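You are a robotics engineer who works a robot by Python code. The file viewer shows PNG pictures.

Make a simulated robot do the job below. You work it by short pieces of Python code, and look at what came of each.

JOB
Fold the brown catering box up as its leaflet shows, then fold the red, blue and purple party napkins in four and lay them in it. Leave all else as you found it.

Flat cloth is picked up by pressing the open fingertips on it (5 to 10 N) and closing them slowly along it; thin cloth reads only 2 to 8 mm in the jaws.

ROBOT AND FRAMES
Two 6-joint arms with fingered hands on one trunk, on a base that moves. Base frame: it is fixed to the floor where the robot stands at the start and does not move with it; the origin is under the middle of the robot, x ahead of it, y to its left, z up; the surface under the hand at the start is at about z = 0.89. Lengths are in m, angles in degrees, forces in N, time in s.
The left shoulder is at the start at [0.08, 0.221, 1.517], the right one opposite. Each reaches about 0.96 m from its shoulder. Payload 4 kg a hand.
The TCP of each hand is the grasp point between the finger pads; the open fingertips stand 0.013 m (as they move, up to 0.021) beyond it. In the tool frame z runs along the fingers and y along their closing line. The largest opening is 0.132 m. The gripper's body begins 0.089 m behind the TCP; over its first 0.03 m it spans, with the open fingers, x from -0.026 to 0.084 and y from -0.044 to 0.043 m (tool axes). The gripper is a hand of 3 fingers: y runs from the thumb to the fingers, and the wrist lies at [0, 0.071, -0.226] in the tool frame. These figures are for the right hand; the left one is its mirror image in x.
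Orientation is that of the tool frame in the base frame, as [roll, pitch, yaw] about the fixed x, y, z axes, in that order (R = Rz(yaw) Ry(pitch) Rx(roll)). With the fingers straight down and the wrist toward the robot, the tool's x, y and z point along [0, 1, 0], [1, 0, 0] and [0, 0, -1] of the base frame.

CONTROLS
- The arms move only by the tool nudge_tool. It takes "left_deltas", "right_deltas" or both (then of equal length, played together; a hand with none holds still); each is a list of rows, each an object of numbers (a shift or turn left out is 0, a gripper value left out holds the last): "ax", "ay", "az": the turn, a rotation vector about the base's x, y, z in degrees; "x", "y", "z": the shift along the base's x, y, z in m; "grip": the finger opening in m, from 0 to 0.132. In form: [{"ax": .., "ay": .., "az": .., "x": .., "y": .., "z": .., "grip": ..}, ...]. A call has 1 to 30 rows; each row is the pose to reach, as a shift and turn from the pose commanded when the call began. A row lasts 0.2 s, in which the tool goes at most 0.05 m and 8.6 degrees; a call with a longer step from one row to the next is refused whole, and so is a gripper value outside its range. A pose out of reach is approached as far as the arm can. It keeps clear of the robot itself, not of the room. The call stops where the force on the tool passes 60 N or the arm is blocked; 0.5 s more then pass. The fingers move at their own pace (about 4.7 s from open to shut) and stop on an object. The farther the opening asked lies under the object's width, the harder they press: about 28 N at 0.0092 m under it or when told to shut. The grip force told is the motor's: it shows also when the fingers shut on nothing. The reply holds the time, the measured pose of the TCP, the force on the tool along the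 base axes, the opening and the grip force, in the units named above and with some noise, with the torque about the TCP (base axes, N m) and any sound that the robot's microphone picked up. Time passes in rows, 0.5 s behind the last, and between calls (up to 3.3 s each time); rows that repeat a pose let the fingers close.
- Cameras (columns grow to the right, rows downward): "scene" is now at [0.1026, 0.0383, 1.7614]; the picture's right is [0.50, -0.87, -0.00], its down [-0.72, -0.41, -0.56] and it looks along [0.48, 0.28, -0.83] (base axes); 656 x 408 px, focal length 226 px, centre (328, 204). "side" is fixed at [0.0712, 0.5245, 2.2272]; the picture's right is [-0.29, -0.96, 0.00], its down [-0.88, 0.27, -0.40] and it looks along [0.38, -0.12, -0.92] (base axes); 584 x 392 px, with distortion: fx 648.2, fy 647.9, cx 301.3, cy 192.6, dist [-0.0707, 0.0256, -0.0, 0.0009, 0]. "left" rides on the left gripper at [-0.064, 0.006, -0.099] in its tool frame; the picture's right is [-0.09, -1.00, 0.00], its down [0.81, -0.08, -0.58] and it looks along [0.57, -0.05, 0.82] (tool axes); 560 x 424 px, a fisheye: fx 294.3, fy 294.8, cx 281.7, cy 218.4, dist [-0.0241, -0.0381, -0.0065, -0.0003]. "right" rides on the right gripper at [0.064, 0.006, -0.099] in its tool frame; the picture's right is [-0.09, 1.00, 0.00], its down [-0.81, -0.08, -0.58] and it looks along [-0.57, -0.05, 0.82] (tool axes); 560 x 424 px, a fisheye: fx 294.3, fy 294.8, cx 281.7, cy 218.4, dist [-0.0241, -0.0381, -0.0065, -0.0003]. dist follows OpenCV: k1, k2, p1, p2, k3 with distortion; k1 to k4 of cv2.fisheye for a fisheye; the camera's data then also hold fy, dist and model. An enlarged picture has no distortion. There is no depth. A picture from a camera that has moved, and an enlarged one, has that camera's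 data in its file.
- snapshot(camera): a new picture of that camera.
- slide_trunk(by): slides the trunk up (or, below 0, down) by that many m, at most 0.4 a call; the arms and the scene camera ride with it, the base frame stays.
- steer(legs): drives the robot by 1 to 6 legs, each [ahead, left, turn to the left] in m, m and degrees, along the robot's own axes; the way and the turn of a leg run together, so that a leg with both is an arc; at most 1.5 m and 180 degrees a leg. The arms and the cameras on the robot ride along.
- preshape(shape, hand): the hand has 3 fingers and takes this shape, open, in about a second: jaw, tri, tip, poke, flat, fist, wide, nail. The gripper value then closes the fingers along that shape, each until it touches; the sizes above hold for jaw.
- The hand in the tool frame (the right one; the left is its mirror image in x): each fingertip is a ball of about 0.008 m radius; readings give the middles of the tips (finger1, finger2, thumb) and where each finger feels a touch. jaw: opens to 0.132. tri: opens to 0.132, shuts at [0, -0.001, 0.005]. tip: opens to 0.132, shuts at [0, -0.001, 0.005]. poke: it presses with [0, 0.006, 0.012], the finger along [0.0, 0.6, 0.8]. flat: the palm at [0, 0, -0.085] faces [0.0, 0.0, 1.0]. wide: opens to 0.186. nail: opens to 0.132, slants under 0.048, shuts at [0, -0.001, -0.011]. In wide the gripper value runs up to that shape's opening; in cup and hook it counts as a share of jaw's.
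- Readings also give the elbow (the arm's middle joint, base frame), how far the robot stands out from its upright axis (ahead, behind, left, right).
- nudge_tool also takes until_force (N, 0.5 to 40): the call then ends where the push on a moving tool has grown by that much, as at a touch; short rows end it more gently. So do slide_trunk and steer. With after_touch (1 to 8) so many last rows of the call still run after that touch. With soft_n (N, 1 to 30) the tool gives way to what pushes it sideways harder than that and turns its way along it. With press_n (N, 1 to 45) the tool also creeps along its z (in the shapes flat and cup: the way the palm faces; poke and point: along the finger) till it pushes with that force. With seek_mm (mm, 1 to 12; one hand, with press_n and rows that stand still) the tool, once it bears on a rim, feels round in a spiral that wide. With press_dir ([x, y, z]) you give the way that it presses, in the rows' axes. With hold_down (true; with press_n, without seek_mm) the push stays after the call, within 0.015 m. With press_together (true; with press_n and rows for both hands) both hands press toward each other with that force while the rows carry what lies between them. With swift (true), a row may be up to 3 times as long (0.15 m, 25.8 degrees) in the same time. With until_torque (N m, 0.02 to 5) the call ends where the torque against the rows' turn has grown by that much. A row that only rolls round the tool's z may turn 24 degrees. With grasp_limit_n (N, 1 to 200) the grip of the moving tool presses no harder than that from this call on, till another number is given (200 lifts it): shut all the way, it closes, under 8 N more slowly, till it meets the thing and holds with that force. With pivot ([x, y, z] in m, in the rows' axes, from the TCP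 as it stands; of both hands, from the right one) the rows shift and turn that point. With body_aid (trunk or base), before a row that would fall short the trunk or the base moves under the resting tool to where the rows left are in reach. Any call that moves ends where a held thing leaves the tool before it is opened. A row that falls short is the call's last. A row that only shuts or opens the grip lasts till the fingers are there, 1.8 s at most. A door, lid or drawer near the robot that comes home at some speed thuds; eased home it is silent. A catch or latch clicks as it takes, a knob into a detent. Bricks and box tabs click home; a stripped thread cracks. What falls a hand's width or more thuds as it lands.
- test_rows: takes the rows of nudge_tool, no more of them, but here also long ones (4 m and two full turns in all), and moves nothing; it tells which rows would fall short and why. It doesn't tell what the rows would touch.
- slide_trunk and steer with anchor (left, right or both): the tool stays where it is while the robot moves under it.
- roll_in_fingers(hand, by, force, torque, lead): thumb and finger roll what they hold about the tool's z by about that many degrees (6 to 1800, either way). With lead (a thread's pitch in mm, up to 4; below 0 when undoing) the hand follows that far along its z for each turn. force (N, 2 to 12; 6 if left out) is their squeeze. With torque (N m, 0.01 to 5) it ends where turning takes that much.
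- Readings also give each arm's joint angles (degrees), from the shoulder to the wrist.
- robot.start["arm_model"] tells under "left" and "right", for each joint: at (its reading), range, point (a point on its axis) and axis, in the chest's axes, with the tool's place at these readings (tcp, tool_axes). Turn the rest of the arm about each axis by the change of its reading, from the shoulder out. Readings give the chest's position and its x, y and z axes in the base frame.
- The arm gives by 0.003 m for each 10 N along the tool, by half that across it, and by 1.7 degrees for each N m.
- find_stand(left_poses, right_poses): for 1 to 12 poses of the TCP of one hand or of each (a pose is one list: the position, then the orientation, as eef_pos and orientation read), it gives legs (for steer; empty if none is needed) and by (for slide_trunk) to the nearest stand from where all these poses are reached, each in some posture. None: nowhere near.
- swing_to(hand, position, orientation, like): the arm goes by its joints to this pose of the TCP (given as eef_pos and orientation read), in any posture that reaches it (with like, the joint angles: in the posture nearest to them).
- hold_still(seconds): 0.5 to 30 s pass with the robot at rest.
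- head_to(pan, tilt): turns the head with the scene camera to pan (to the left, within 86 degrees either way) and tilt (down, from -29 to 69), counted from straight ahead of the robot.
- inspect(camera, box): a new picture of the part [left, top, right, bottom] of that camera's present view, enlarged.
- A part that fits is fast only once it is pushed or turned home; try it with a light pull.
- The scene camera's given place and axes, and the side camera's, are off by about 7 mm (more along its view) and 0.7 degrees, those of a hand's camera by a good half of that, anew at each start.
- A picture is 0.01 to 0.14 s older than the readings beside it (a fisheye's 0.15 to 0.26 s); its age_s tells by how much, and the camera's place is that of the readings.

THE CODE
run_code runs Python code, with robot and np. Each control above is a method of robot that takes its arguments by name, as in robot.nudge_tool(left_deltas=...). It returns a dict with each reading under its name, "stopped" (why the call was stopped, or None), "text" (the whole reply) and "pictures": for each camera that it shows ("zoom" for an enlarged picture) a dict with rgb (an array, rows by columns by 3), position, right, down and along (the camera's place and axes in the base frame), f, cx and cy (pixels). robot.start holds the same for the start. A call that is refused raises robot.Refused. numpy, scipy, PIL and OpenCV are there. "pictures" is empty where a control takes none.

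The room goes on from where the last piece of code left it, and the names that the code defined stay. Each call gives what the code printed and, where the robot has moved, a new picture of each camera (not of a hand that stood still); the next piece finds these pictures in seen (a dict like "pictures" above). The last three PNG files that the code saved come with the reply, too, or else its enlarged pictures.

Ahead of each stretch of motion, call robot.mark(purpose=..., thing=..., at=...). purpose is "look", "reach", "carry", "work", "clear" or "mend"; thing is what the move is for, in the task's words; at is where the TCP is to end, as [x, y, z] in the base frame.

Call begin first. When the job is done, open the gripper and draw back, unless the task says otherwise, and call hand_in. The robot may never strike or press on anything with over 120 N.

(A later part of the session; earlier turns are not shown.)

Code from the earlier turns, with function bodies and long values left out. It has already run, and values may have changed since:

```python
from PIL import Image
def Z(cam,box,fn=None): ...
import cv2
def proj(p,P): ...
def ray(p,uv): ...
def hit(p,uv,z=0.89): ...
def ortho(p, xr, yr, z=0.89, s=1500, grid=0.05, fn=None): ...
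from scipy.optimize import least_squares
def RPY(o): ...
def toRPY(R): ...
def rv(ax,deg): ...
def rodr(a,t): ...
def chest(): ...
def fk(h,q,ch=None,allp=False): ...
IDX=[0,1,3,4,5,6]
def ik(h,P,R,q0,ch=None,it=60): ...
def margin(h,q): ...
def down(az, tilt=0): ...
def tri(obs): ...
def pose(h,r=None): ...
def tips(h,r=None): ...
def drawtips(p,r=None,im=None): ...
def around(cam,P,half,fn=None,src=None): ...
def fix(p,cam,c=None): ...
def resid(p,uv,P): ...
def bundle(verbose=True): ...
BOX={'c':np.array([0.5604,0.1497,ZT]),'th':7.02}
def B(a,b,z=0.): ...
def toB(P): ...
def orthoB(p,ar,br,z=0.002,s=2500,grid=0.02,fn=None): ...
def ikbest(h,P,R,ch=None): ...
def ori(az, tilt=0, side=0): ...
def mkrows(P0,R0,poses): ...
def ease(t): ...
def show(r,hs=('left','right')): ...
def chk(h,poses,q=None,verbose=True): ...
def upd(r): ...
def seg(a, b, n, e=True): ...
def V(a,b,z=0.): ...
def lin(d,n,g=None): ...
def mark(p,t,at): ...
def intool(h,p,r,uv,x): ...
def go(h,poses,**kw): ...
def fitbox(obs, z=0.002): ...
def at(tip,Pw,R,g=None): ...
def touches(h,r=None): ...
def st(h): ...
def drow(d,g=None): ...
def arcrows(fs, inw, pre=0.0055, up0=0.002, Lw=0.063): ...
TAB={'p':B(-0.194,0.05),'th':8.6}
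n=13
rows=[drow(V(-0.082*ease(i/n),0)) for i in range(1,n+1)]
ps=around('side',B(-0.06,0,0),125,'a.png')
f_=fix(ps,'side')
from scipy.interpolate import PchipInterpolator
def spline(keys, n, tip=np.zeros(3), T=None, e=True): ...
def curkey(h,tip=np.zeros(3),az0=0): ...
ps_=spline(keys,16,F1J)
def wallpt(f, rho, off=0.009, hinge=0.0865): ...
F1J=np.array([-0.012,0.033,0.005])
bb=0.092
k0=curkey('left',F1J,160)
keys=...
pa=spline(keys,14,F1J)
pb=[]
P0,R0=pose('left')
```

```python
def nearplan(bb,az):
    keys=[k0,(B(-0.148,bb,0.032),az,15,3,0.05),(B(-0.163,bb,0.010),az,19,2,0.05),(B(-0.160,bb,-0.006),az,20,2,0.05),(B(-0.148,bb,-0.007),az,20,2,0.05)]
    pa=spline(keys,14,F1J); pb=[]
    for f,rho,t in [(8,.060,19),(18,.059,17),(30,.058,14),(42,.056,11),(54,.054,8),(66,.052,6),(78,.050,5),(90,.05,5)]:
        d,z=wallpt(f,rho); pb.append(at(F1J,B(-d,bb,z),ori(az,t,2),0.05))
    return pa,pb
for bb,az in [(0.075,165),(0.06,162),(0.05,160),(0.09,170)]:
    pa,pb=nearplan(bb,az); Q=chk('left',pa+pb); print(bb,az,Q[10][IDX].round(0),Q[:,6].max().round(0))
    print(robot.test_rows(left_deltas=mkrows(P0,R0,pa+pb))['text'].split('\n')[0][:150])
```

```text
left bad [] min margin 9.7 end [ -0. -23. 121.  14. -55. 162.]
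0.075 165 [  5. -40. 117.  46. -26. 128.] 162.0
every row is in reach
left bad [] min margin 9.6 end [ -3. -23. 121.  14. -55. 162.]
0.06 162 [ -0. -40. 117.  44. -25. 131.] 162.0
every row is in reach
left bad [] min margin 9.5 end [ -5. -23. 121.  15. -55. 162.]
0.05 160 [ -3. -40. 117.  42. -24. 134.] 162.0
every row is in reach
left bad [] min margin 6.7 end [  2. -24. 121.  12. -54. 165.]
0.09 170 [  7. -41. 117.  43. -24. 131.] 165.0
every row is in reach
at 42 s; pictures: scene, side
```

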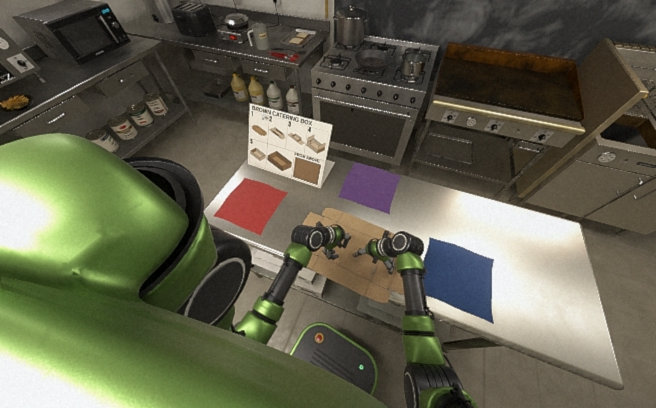

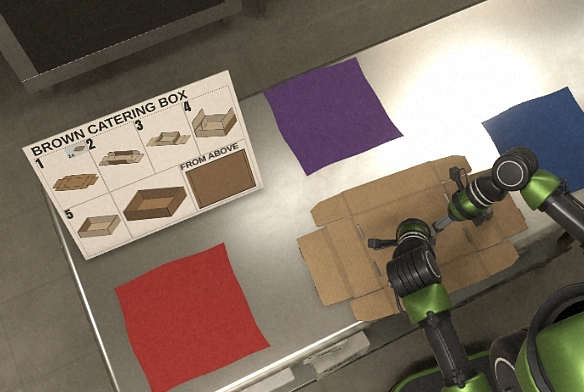

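```python
bb=0.075; pa,pb=nearplan(bb,165)
mark('reach','brown catering box',pa[-1][0])
r=go('left',pa); st('left')
if not r['stopped']:
    mark('work','brown catering box',pb[3][0])
    r=go('left',pb[:4]); st('left'); st('right')
ps=around('side',B(0,0,0),125,'a.png')
```

```text
t 45.1 stop: None
   left tcpB [-125.8   54.8    9.4] tipsB [[-150.2, 75.7, -7.2], [-157.7, 52.5, -6.4], [-94.7, 43.9, 16.6]] 
   touch [[-150.4, 77.8, -0.1], None, None] F(B) [-0.8 -2.   3.2] open 0.0502 gf 0.0
t 46.4 stop: None
   left tcpB [-108.8   54.8   42. ] tipsB [[-137.2, 77.0, 28.5], [-142.6, 52.9, 30.9], [-76.9, 43.9, 44.0]] 
   touch [[-137.5, 78.4, 37.2], None, None] F(B) [-4.2  1.4  0. ] open 0.0508 gf 0.0
t 46.4 stop: None
   right tcpB [-18.9 -94.3  13.5] tipsB [[-2.9, -167.7, 8.5], [-27.5, -168.4, 9.0], [-21.3, -18.4, 8.2]] 
   touch [[-4.6, -167.4, 2.4], [-28.1, -169.8, 2.9], [-22.6, -18.8, 3.4]] F(B) [ 5.6 -1.  12.6] open 0.1305 gf 0.0
at 47 s; pictures: scene, left, side, a.png
```

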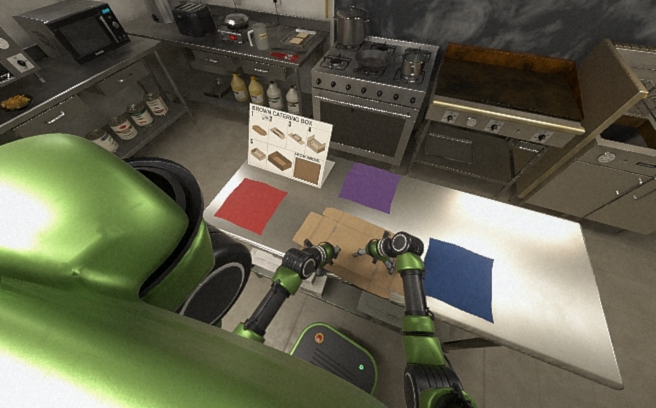

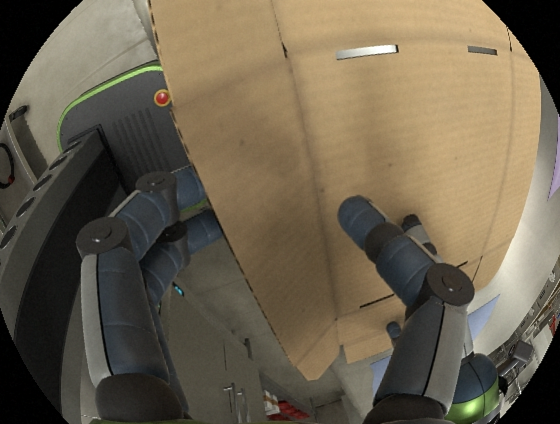

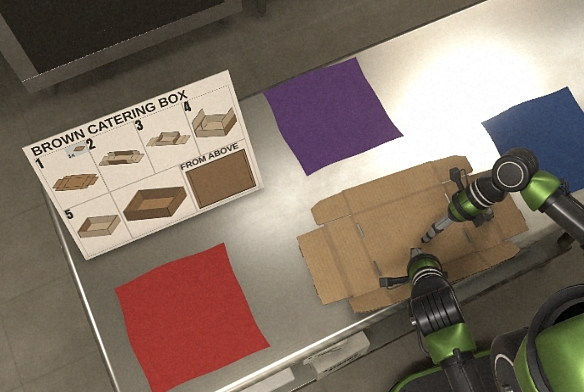

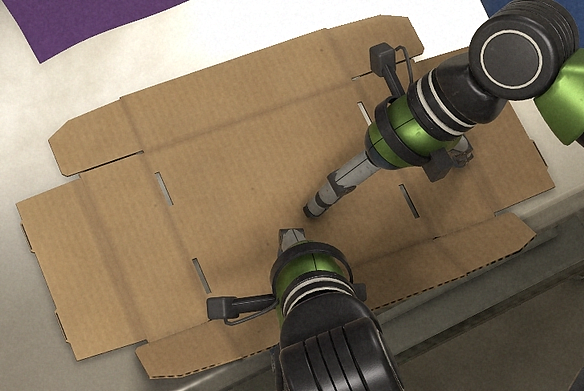

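```python
pb=[]
for f,rho,t in [(54,.055,8),(66,.053,6),(78,.052,5),(90,.051,5),(101,.051,5),(111,.051,5),(118,.051,5),(120,.051,5)]:
    d,z=wallpt(f,rho); pb.append(at(F1J,B(-d,bb,z),ori(165,t,2),0.05))
mark('work','brown catering box',pb[-1][0])
r=go('left',pb); st('left'); st('right')
pl1=robot.snapshot(camera='left')['pictures']['left']; Image.fromarray(pl1['rgb']).save('b.png')
ps=around('side',B(0,0,0),125,'a.png')
```

```text
t 49.1 stop: None
   left tcpB [-41.8  52.6  59.3] tipsB [[-67.5, 73.7, 51.8], [-76.6, 51.0, 51.8], [-9.9, 41.7, 57.7]] 
   touch [[-64.3, 73.3, 48.5], None, None] F(B) [-4.7 -0.6  2.6] open 0.0493 gf 0.1
t 49.1 stop: None
   right tcpB [-18.7 -94.7  13.6] tipsB [[-2.9, -168.2, 8.3], [-27.5, -168.8, 8.8], [-21.0, -18.8, 8.6]] 
   touch [[-5.1, -168.7, 2.6], [-27.8, -169.3, 2.5], [-21.5, -18.3, 2.6]] F(B) [ 4.8 -1.4 13.3] open 0.1314 gf 0.1
at 49 s; pictures: scene, left, side, b.png, a.png
```

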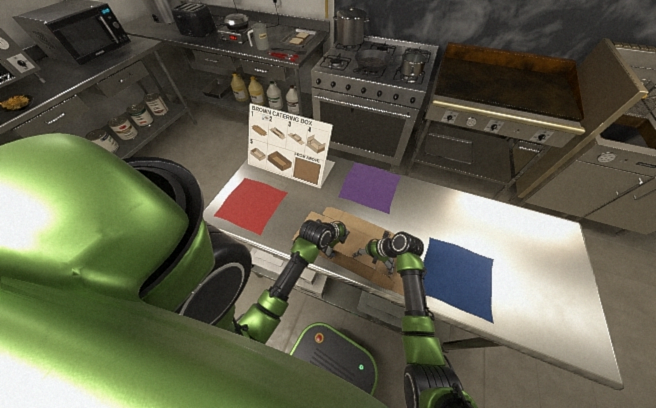

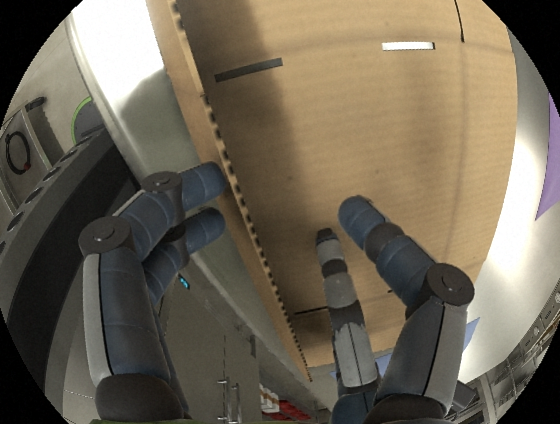

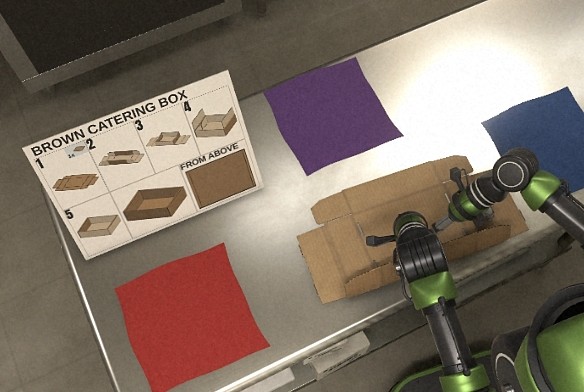

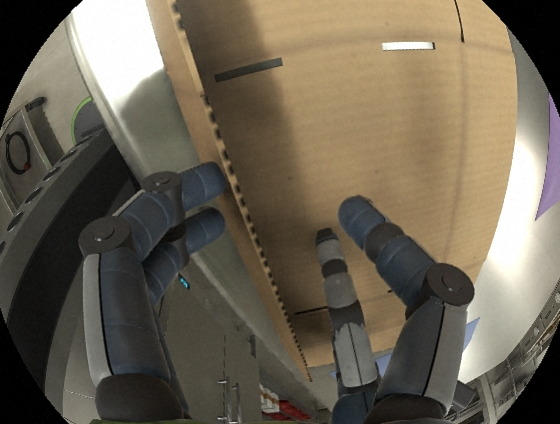

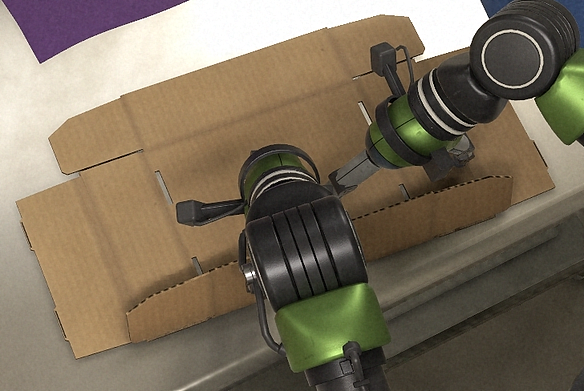

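```python
ANG=dict(N=0,F=0,NL=0,NR=0,FL=0,FR=0,L=0,L2=0,L3=0,R=0,R2=0,R3=0)
HA,HB,HZ=0.0865,0.1135,0.001
def wallP(sa,f,u,b):  # u from crease
    f=np.radians(f); return np.array([sa*(HA+u*np.cos(f)),b,HZ+u*np.sin(f)])
def earP(sa,sb,f,e,u,v):  # u up the wall, v out from ear crease
    f=np.radians(f); e=np.radians(e); n=np.array([-sa*np.sin(f),0,np.cos(f)])
    return wallP(sa,np.degrees(f),u,sb*0.111)+v*(np.cos(e)*np.array([0,sb,0])+np.sin(e)*n)
def endP(sb,f1,f2,f3,u,a):
    p=np.array([a,sb*HB,HZ]); f=0
    for L_,df in ((0.064,f1),(0.007,f2),(1,f3)):
        f+=np.radians(df); d=min(u,L_); p=p+d*np.array([0,sb*np.cos(f),np.sin(f)]); u-=d
        if u<=0: break
    return p
def model(A=None):
    A=A or ANG; polys=[[np.array([x,y,HZ]) for x,y in ((HA,HB),(HA,-HB),(-HA,-HB),(-HA,HB))]]
    for sa,w in ((-1,'N'),(1,'F')):
        polys.append([wallP(sa,A[w],u,b) for u,b in ((0,.111),(.063,.111),(.063,-.111),(0,-.111))])
        for sb,s in ((1,'L'),(-1,'R')):
            polys.append([earP(sa,sb,A[w],A[w+s],u,v) for u,v in ((.003,0),(.003,.078),(.007,.082),(.045,.082),(.057,.057),(.061,0))])
    for sb,s in ((1,'L'),(-1,'R')):
        f=(A[s],A[s+'2'],A[s+'3'])
        polys.append([endP(sb,*f,u,a) for u,a in ((0,.0875),(.064,.0875),(.064,-.0875),(0,-.0875))])
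        polys.append([endP(sb,*f,u,a) for u,a in ((.071,.084),(.1315,.0807),(.1315,-.0807),(.071,-.084))])
        for sa in (1,-1): polys.append([np.array([sa*a,sb*b,0.002]) for a,b in ((.028,.1047),(.064,.1047),(.064,.1095),(.028,.1095))])
    return polys
def overlay(p,cam,A=None,fn=None,sc=1):
    f=fix(p,cam); im=cv2.resize(p['rgb'],None,fx=sc,fy=sc,interpolation=cv2.INTER_CUBIC)
    for poly in model(A):
        for i in range(len(poly)):
            pts=np.array([B(*(poly[i]+(poly[(i+1)%len(poly)]-poly[i])*t)) for t in np.linspace(0,1,12)])
            if ((pts-f['position'])@f['along']).min()<0.005: continue
            uv=(proj(f,pts)+0.5)*sc-0.5
            if np.abs(uv).max()<5000: cv2.polylines(im,[np.round(uv*8).astype(np.int32)],False,(0,255,255),1,cv2.LINE_AA,3)
    if fn: Image.fromarray(im).save(fn)
    return im
def fitang(fn,obs,x0):
    # fn(x)-> list of box points; obs: list of (pic,cam,uv)
    def res(x): return np.concatenate([resid(fix(p,c),uv,B(*P)) for P,(p,c,uv) in zip(fn(x),obs)])*1000
    s=least_squares(res,x0); print('fit',s.x.round(1),'res',np.linalg.norm(s.fun.reshape(-1,3),axis=1).round(1)); return s.x
fitang(lambda x:[earP(-1,1,x[0],x[1],.045,.082),earP(-1,-1,x[0],x[2],.045,.082),wallP(-1,x[0],.063,-.111)],[(ps,'side',(125,314)),(ps,'side',(513,177)),(ps,'side',(436,188))],[115,0,0])
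pb=[]
for f,rho,t in [(112,.051,5),(100,.051,5),(88,.051,5),(78,.051,5),(72,.051,5)]:
    d,z=wallpt(f,rho); pb.append(at(F1J,B(-d,bb,z),ori(165,t,2),0.05))
mark('work','brown catering box',pb[-1][0])
r=go('left',pb); st('left')
ps=around('side',B(0,0,0),125,'a.png')
```

```text
fit [116.2   4.3  -2.5] res [0.7 0.6 3.3]
t 50.9 stop: None
   left tcpB [-82.5  52.9  55.1] tipsB [[-108.6, 74.5, 46.1], [-117.2, 51.7, 47.3], [-50.7, 41.7, 53.6]] 
   touch [[-102.5, 74.9, 49.7], None, None] F(B) [-0.6 -2.   2.7] open 0.0493 gf 0.0
at 51 s; pictures: scene, left, side, a.png
```

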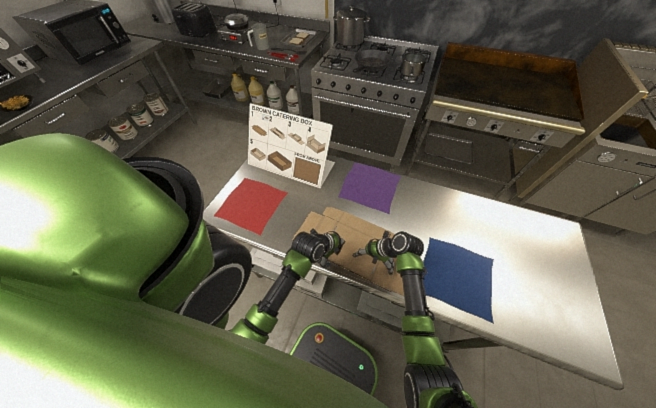

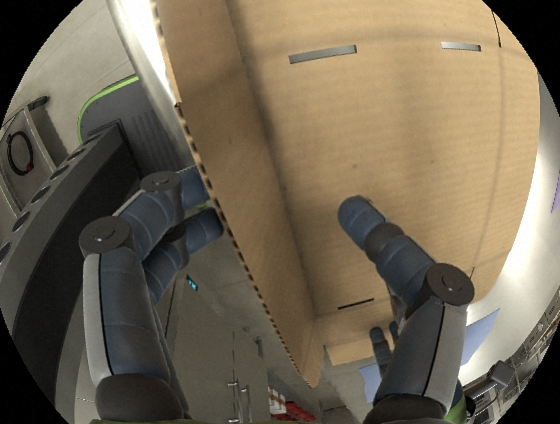

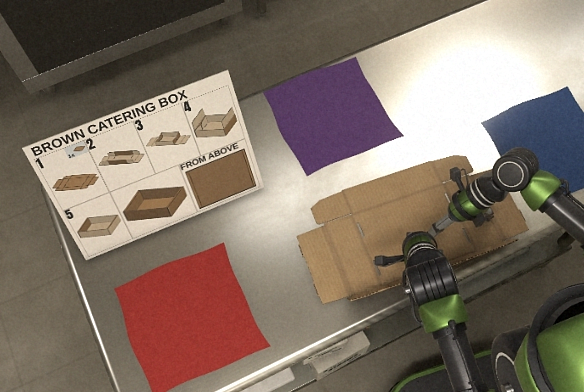

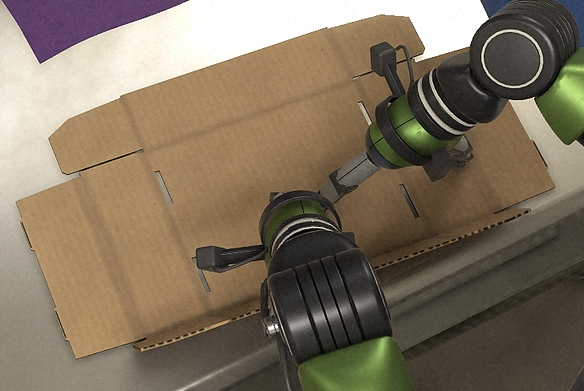

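```python
def TH(o): return np.array([0,-(o/2+0.0088),0.004])
def FM(o): return np.array([0,(o/2+0.008),0.005])
def both(L,Rr,**kw):
    n=max(len(L),len(Rr)); L=L+[L[-1]]*(n-len(L)); Rr=Rr+[Rr[-1]]*(n-len(Rr))
    return upd(robot.nudge_tool(left_deltas=mkrows(*pose('left'),L),right_deltas=mkrows(*pose('right'),Rr),**kw))
def test(L=None,Rr=None):
    kw={}
    if L and Rr:
        n=max(len(L),len(Rr)); L=L+[L[-1]]*(n-len(L)); Rr=Rr+[Rr[-1]]*(n-len(Rr))
    if L: kw['left_deltas']=mkrows(*pose('left'),L)
    if Rr: kw['right_deltas']=mkrows(*pose('right'),Rr)
    tx=robot.test_rows(**kw)['text']; ok='every row is in reach' in tx
    if not ok: print(tx)
    return ok
tl=TH(0.05); tr=TH(0.132)
kl=curkey('left',tl,165); kr=curkey('right',tr,-86); print(kl,kr)
L=spline([kl,(B(-0.058,0.043,0.075),165,5,2,0.05),(B(-0.03,0.05,0.095),165,0,1,0.05),(B(0.12,0.06,0.065),165,-25,0,0.05),(B(0.168,0.06,0.03),165,-35,0,0.05),(B(0.170,0.06,0.0125),165,-35,0,0.05)],20,tl)
Rr=spline([kr,(kr[0]+[0,0,0.015],kr[1],0,0,None),(B(-0.06,-0.025,0.068),-86,0,0,None),(B(-0.110,-0.03,0.078),-86,0,0,None)],16,tr)
P,R=pose('right'); Rr=[(P,R,None)]*4+Rr
chk('left',L); chk('right',Rr)
if test(L,Rr):
    mark('reach','brown catering box',L[-1][0])
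    r=both(L,Rr); st('left'); st('right')
    ps=around('side',B(0,0,0),125,'a.png'); pc=around('scene',B(-0.05,0,0),65,'b.png')
```

```text
(array([0.411 , 0.1783, 0.9442]), np.float64(164.6728813314098), np.float64(5.197133254089117), np.float64(1.9078461673631237), None) (array([0.4434, 0.1188, 0.8994]), np.float64(-83.70157080350388), np.float64(-0.2999958876366617), np.float64(0.3000041123069801), None)
left bad [] min margin 5.1 end [ -2.  40.  38.   1. -74. 167.]
right bad [] min margin 29.0 end [-32.  -6. 111.  35. -86. 121.]
t 56.6 stop: None
   left tcpB [145.1  68.1  35.2] tipsB [[120.6, 89.2, 49.1], [112.7, 66.1, 49.9], [168.5, 60.1, 12.4]] 
   touch [] F(B) [-0.1  0.2  0. ] open 0.0496 gf 0.1
t 56.6 stop: None
   right tcpB [-112.9 -106.1   75.2] tipsB [[-100.8, -179.3, 69.6], [-123.9, -179.9, 70.5], [-114.0, -31.6, 71.1]] 
   touch [] F(B) [ 0.4 -0.1 -0.4] open 0.1317 gf 0.1
at 57 s; pictures: scene, right, left, side, a.png, b.png
```

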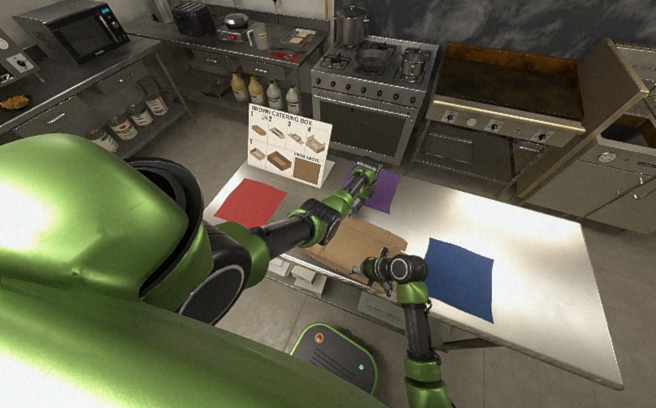

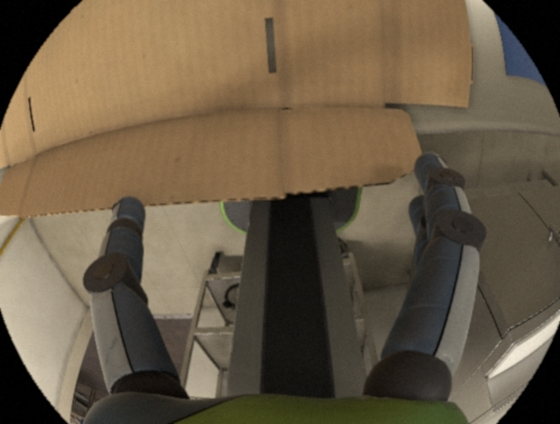

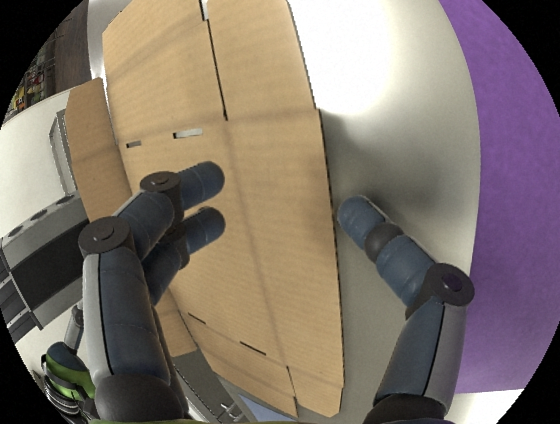

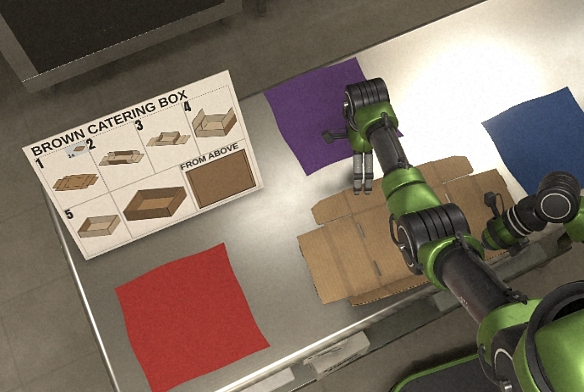

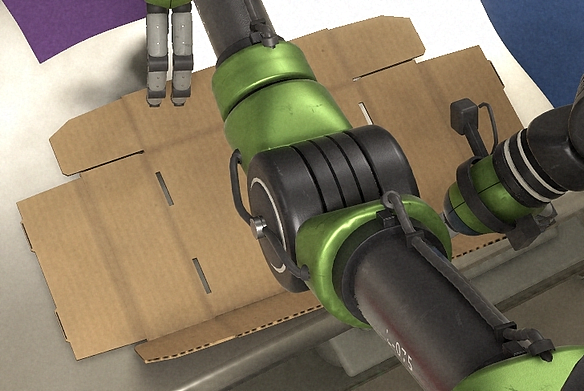

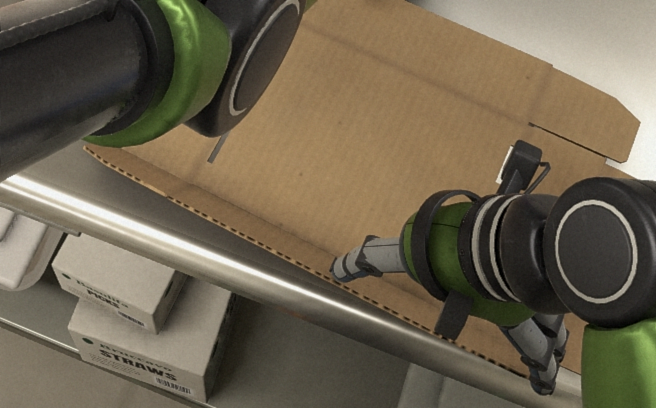

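```python
x=fitang(lambda x:[earP(-1,1,x[0],0,.045,.082),wallP(-1,x[0],.063,-.111),earP(-1,1,x[0],0,.045,.082)],[(ps,'side',(145,361)),(seen['right'],'right',(287,196)),(pc,'scene',(83,147))],[60])
ANG['N']=x[0]; print(1000*wallP(-1,x[0],.063,0))
Image.fromarray(np.hstack([overlay(seen['right'],'right'),overlay(seen['left'],'left')])).save('a.png')
overlay(ps,'side',fn='b.png',sc=2);
```

```text
fit [60.8] res [1.4 3.5 1. ]
[-117.2435    0.       55.9894]
at 57 s; pictures: a.png, b.png
```

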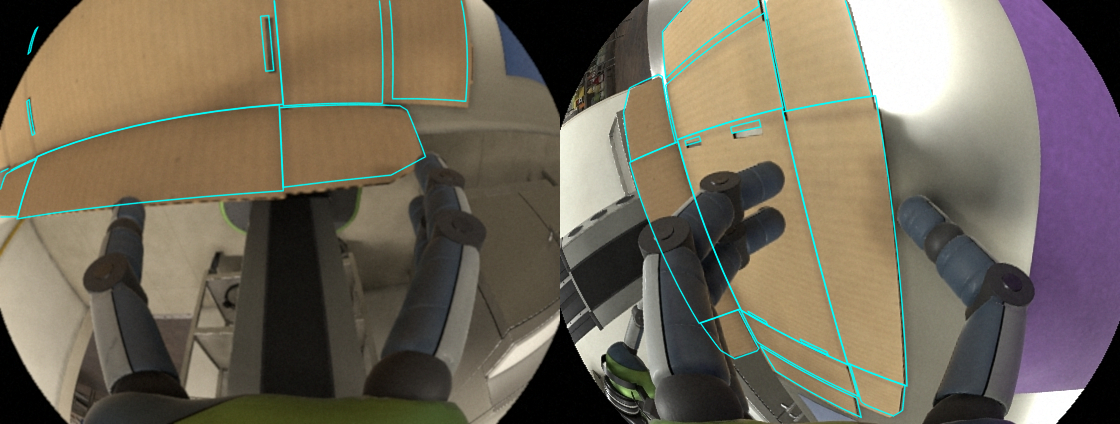

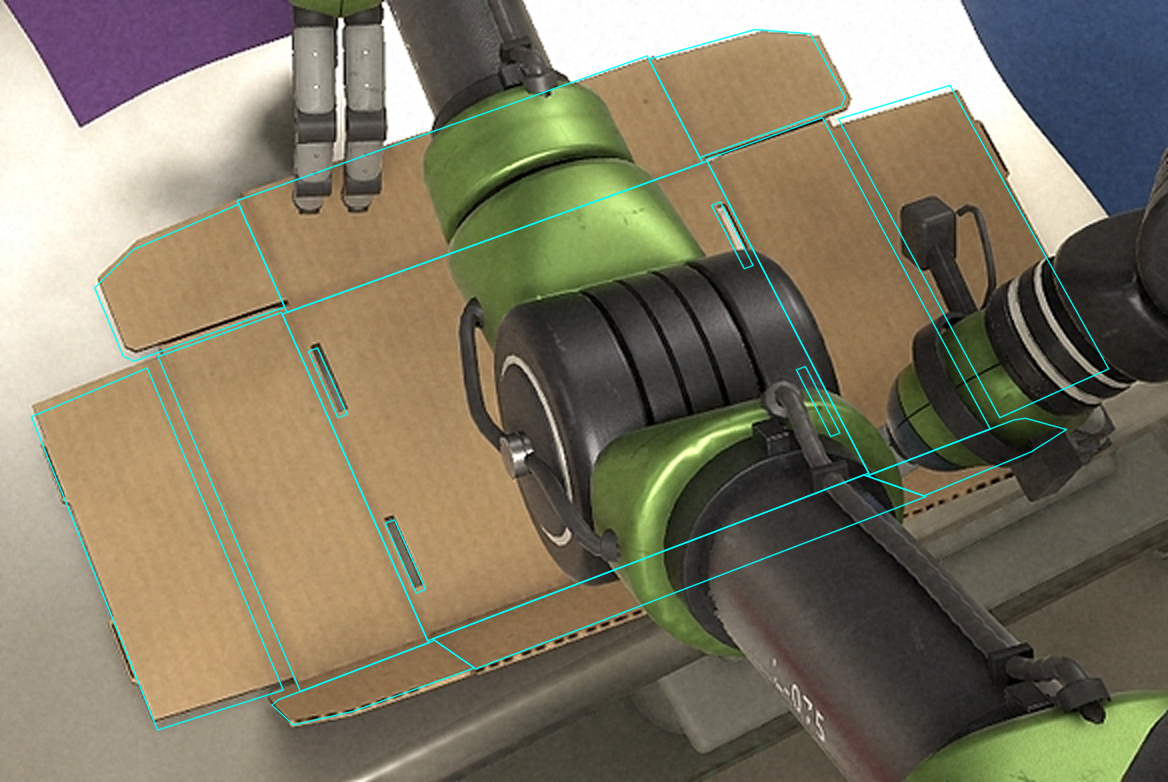

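```python
f_=fix(ps,'side')
fitbox([(f_,(165,188),(0.046,0.107)),(f_,(202,275),(-0.046,0.107)),(f_,(17,202),(0.081,0.2446)),(f_,(76,359),(-0.0806,0.2446)),(f_,(477,46),(0.081,-0.2446)),(f_,(353,80),(0.0885,-0.112))])
P,R=pose('right'); t0=tips('right')[2]; b0=toB(t0)[1]; print(toB(t0))
pts=[]
for f in (62,58,53,48,45):
    e=wallP(-1,f,.063,b0); pts.append((P+B(e[0]+0.002,b0,e[2]+0.0085)-t0,R,None))
mark('work','brown catering box',pts[-1][0])
r=go('right',pts); st('right')
pl=robot.snapshot(camera='left')['pictures']['left']; Image.fromarray(pl['rgb']).save('b.png')
ps=around('side',B(0,0,0),125,'a.png')
```

```text
box [0.464  0.1394] 2.7005362082946656 res mm [1.  1.1 1.1 0.6 2.1 1.3]
[-0.1134 -0.0332  0.0711]
t 58.6 stop: None
   right tcpB [-126.3 -107.3   58.8] tipsB [[-113.0, -180.2, 53.1], [-136.0, -181.2, 53.9], [-128.7, -32.8, 54.8]] 
   touch [None, None, [-130.2, -32.3, 46.1]] F(B) [ 0.9 -0.3  0.7] open 0.1317 gf 0.1
at 59 s; pictures: scene, right, side, b.png, a.png
```

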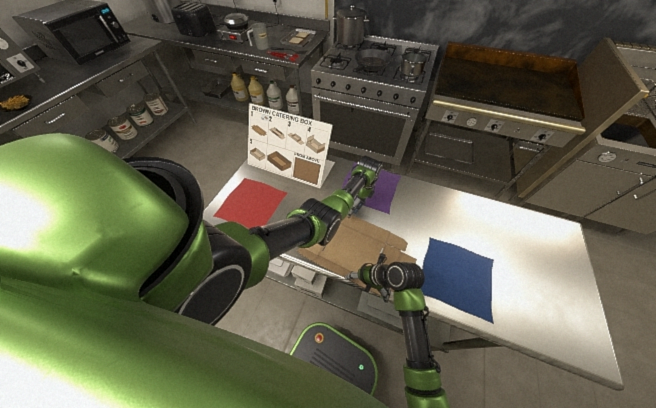

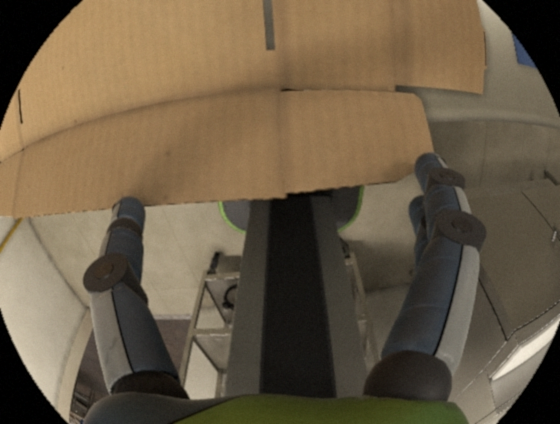

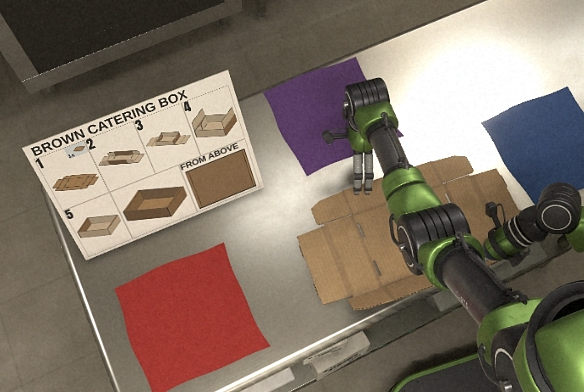

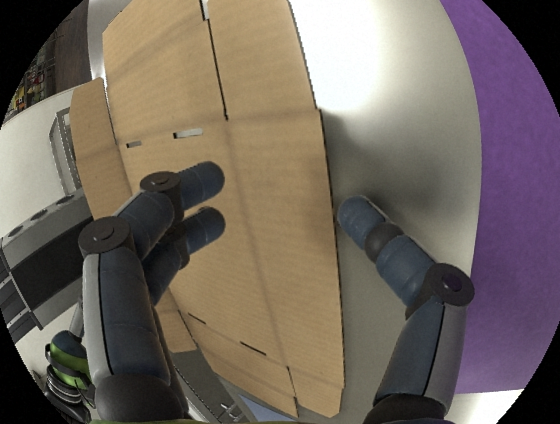

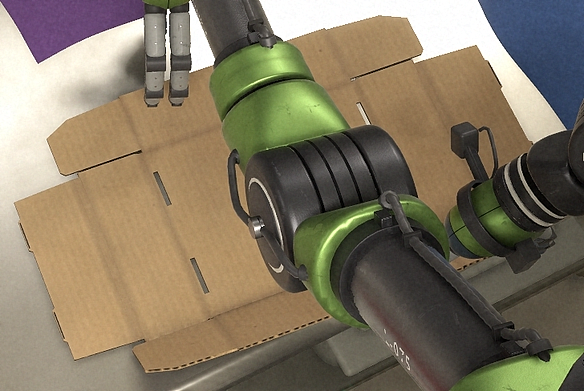

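```python
P,R=pose('right'); t0=tips('right')[2]; b0=toB(t0)[1]
pts=[]
for f in (42,37,33,31):
    e=wallP(-1,f,.063,b0); pts.append((P+B(e[0]+0.0025,b0,e[2]+0.0085)-t0,R,None))
mark('work','brown catering box',pts[-1][0])
r=go('right',pts); st('right')
pl=robot.snapshot(camera='left')['pictures']['left']; Image.fromarray(pl['rgb']).save('b.png')
ps=around('side',B(0,0,0),125,'a.png')
```

```text
t 59.8 stop: None
   right tcpB [-136.4 -107.2   45.3] tipsB [[-123.0, -180.1, 39.6], [-146.0, -181.2, 40.4], [-139.0, -32.8, 41.3]] 
   touch [None, None, [-140.4, -32.5, 33.0]] F(B) [0.5 0.3 0.7] open 0.1311 gf 0.0
at 60 s; pictures: scene, right, side, b.png, a.png
```

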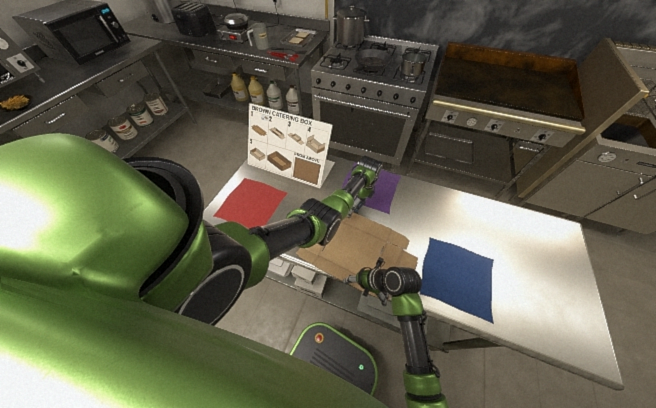

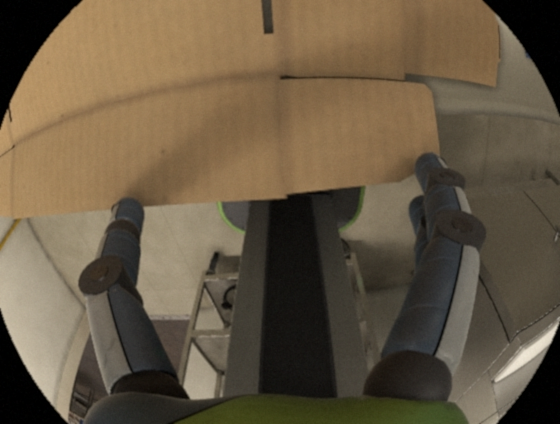

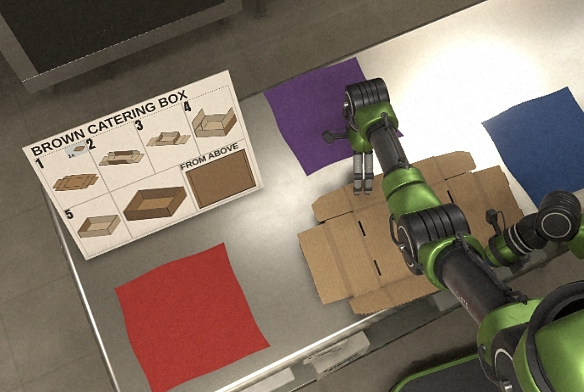

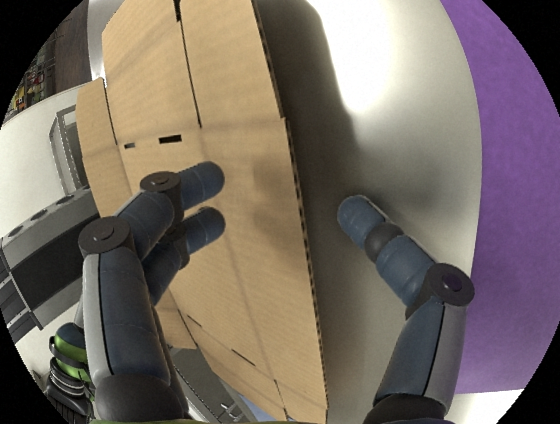

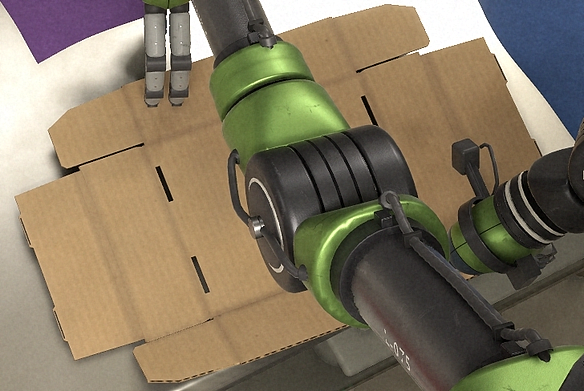

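```python
e=toB(tri([(fix(pl,'left'),(286,117)),(fix(ps,'side'),(120,90))])); print('far edge',e)
print('notch',toB(tri([(fix(pl,'left'),(201,127)),(fix(ps,'side'),(143,145))])))
print(toB(tips('left')))
if e[2]>0.022:
    P,R=pose('left'); t0=tips('left')[2]; b0=toB(t0)[1]
    tgt=B(0.136,b0,0.0115)
    mark('reach','brown catering box',P+tgt-t0)
    r=go('left',[(P+(tgt-t0)*ease(i/5),R,None) for i in range(1,6)]); st('left'); st('right')
```

```text
far edge [0.1463 0.1099 0.0245]
notch [0.0869 0.1097 0.0208]
[[0.1188 0.092  0.0492]
 [0.1113 0.0688 0.05  ]
 [0.1672 0.0639 0.0125]]
t 61.4 stop: None
   left tcpB [112.2  71.7  34.5] tipsB [[87.4, 92.3, 48.4], [79.8, 69.1, 49.2], [135.8, 64.1, 11.7]] 
   touch [] F(B) [ 0.7  0.7 -0.3] open 0.0496 gf 0.1
t 61.4 stop: None
   right tcpB [-136.5 -107.2   45.3] tipsB [[-123.1, -180.1, 39.5], [-146.1, -181.2, 40.3], [-139.1, -32.8, 41.5]] 
   touch [None, None, [-140.2, -32.2, 33.7]] F(B) [0.5 0.2 1.2] open 0.1317 gf 0.0
at 61 s; pictures: scene, left, side
```

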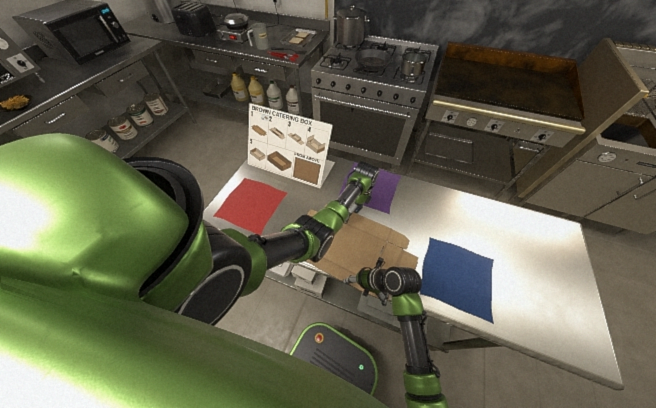

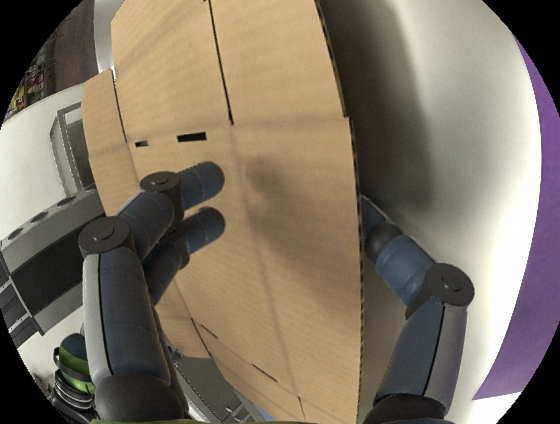

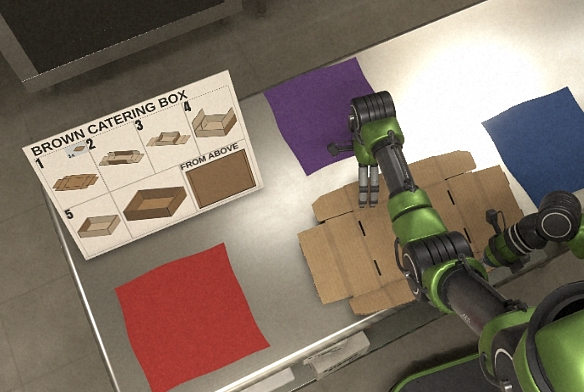

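```python
kr=curkey('right',tr,-84); azr=BOX['th']-90
Rr=spline([kr,(B(-0.128,-0.032,0.056),-84,0,0,None),(B(-0.113,-0.031,0.074),-85,0,0,None),(B(-0.08,-0.027,0.074),-86,0,0,None),(B(-0.015,-0.022,0.042),azr,0,0,None),(B(0.0,-0.022,0.024),azr,0,0,None)],14,tr)
P,R=pose('left'); L=[(P+V(-0.003*min(1,i/6),0),R,None) for i in range(1,15)]
mark('reach','brown catering box',Rr[-1][0])
r=both(L,Rr); st('right'); st('left')
mark('work','brown catering box',pose('right')[0]-[0,0,0.014])
r=upd(robot.nudge_tool(right_deltas=lin([0,0,-0.0135],5)+[dict(z=-0.0135)]*2,press_n=14,press_dir=[0,0,-1],hold_down=True)); st('right'); st('left')
pl=robot.snapshot(camera='left')['pictures']['left']; Image.fromarray(pl['rgb']).save('b.png')
ps=around('side',B(0,0,0),125,'a.png')
```

```text
t 64.9 stop: None
   right tcpB [  0.2 -96.4  27.7] tipsB [[13.0, -170.9, 22.3], [-11.4, -170.0, 23.1], [-0.2, -21.9, 23.5]] 
   touch [[12.1, -170.7, 15.6], None, None] F(B) [-0.7  0.   0.9] open 0.1317 gf 0.0
t 64.9 stop: None
   left tcpB [109.5  71.8  34.7] tipsB [[84.6, 92.3, 48.6], [77.1, 69.1, 49.4], [133.1, 64.2, 11.9]] 
   touch [None, None, [145.4, 58.2, 30.6]] F(B) [ 0.5  0.5 -1.1] open 0.0499 gf 0.2
t 66.9 stop: None
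   right tcpB [  1.4 -95.6  15.3] tipsB [[13.9, -170.6, 10.0], [-10.1, -169.3, 10.1], [1.2, -18.7, 12.6]] 
   touch [[13.3, -170.3, 3.5], [-9.3, -169.6, 4.1], [0.8, -19.8, 5.9]] F(B) [-1.5 -1.  12. ] open 0.1305 gf 0.1
t 66.9 stop: None
   left tcpB [109.1  71.8  33.9] tipsB [[84.3, 92.3, 47.9], [76.8, 69.1, 48.7], [133.9, 63.9, 11.0]] 
   touch [None, None, [143.9, 60.2, 24.3]] F(B) [ 2.   0.4 -5.1] open 0.051 gf 0.1
at 67 s; pictures: scene, right, left, side, b.png, a.png
```

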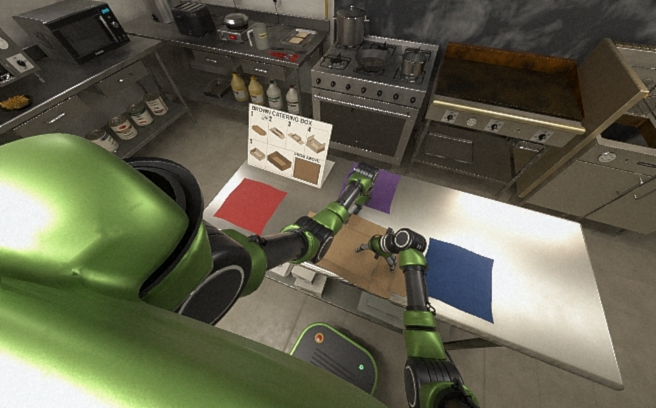

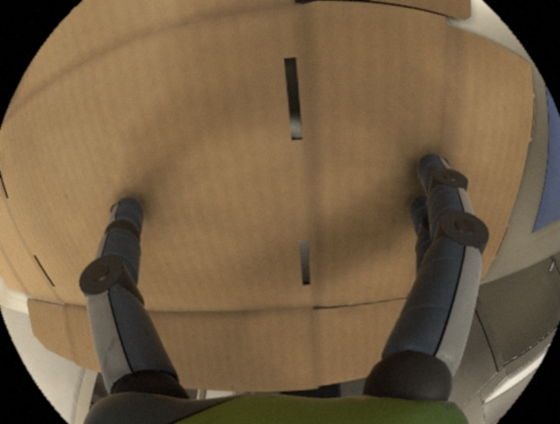

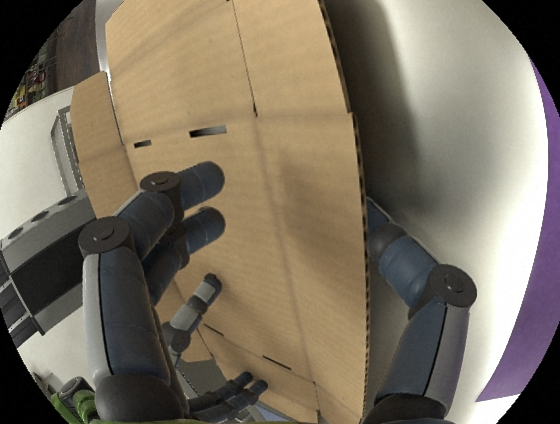

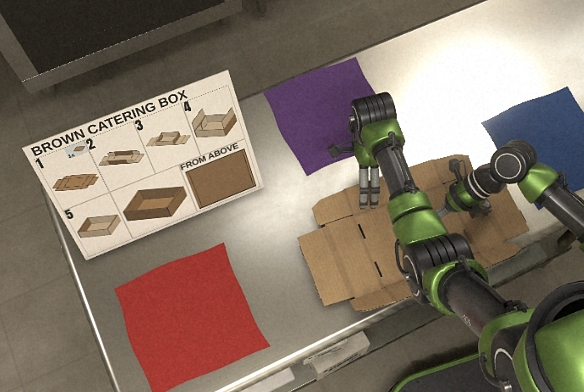

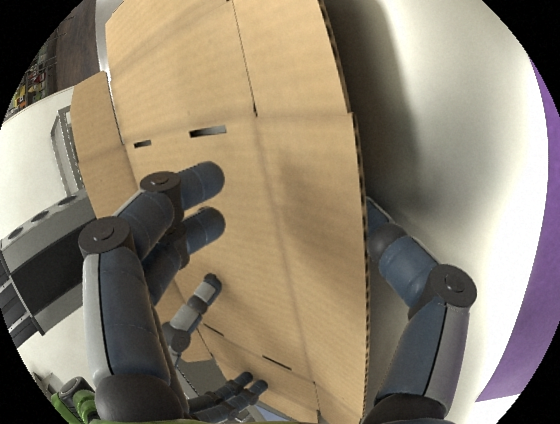

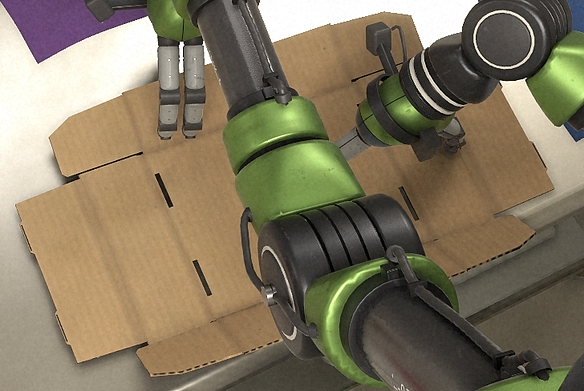

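```python
mark('work','brown catering box',pose('right')[0])
r=upd(robot.nudge_tool(right_deltas=[dict(x=0.0)]*3,press_n=27,press_dir=[0,0,-1],hold_down=True)); st('right')
f_=fix(ps,'side')
fitbox([(f_,(202,278),(-0.046,0.107)),(f_,(77,362),(-0.0806,0.2446)),(f_,(409,203),(-0.046,-0.107)),(f_,(553,189),(-0.0805,-0.2446))],z=0.003)
pb=[]; bb=0.064
for f,rho,t in [(30,.051,-33),(41,.052,-29),(53,.052,-24),(65,.052,-19),(77,.052,-14),(89,.052,-10),(101,.052,-8),(113,.052,-7),(124,.052,-7),(134,.052,-7),(141,.052,-7),(145,.052,-7)]:
    d,z=wallpt(f,rho); pb.append(at(tl,B(d,bb,z),ori(164,t,0),0.05))
chk('left',pb)
if test(pb):
    mark('work','brown catering box',pb[-1][0])
    r=go('left',pb); st('left'); st('right')
    ps=around('side',B(0,0,0),125,'a.png'); pc=around('scene',B(0,0,0),65,'b.png')
```

```text
t 68.2 stop: None
   right tcpB [  1.8 -94.5  13. ] tipsB [[14.2, -169.6, 8.1], [-9.9, -169.9, 7.3], [1.7, -19.0, 8.8]] 
   touch [[12.9, -171.5, 3.3], [-10.0, -171.5, 2.7], [2.4, -19.7, 3.5]] F(B) [-4.2 -0.5 26.2] open 0.1319 gf 0.1
box [0.4616 0.1386] 2.9953879020163265 res mm [0.9 0.9 0.3 1.9]
left bad [] min margin 5.9 end [  1.  -4. 104.  10. -69. 162.]
t 71.0 stop: None
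   left tcpB [21.3 74.6 52.1] tipsB [[-6.0, 96.5, 49.9], [-14.2, 73.5, 50.4], [53.4, 64.3, 44.0]] 
   touch [None, None, [50.7, 60.9, 35.3]] F(B) [ 6.4 -0.7  6.5] open 0.0502 gf 0.0
t 71.0 stop: None
   right tcpB [  3.9 -94.1  12.9] tipsB [[15.1, -168.3, 8.7], [-8.1, -169.4, 7.7], [4.0, -18.6, 8.2]] 
   touch [[15.0, -170.3, 2.9], [-7.6, -170.8, 1.9], [3.6, -18.9, 2.7]] F(B) [-3.1 -0.7 26.7] open 0.1305 gf 0.0
at 71 s; pictures: scene, left, side, a.png, b.png
```

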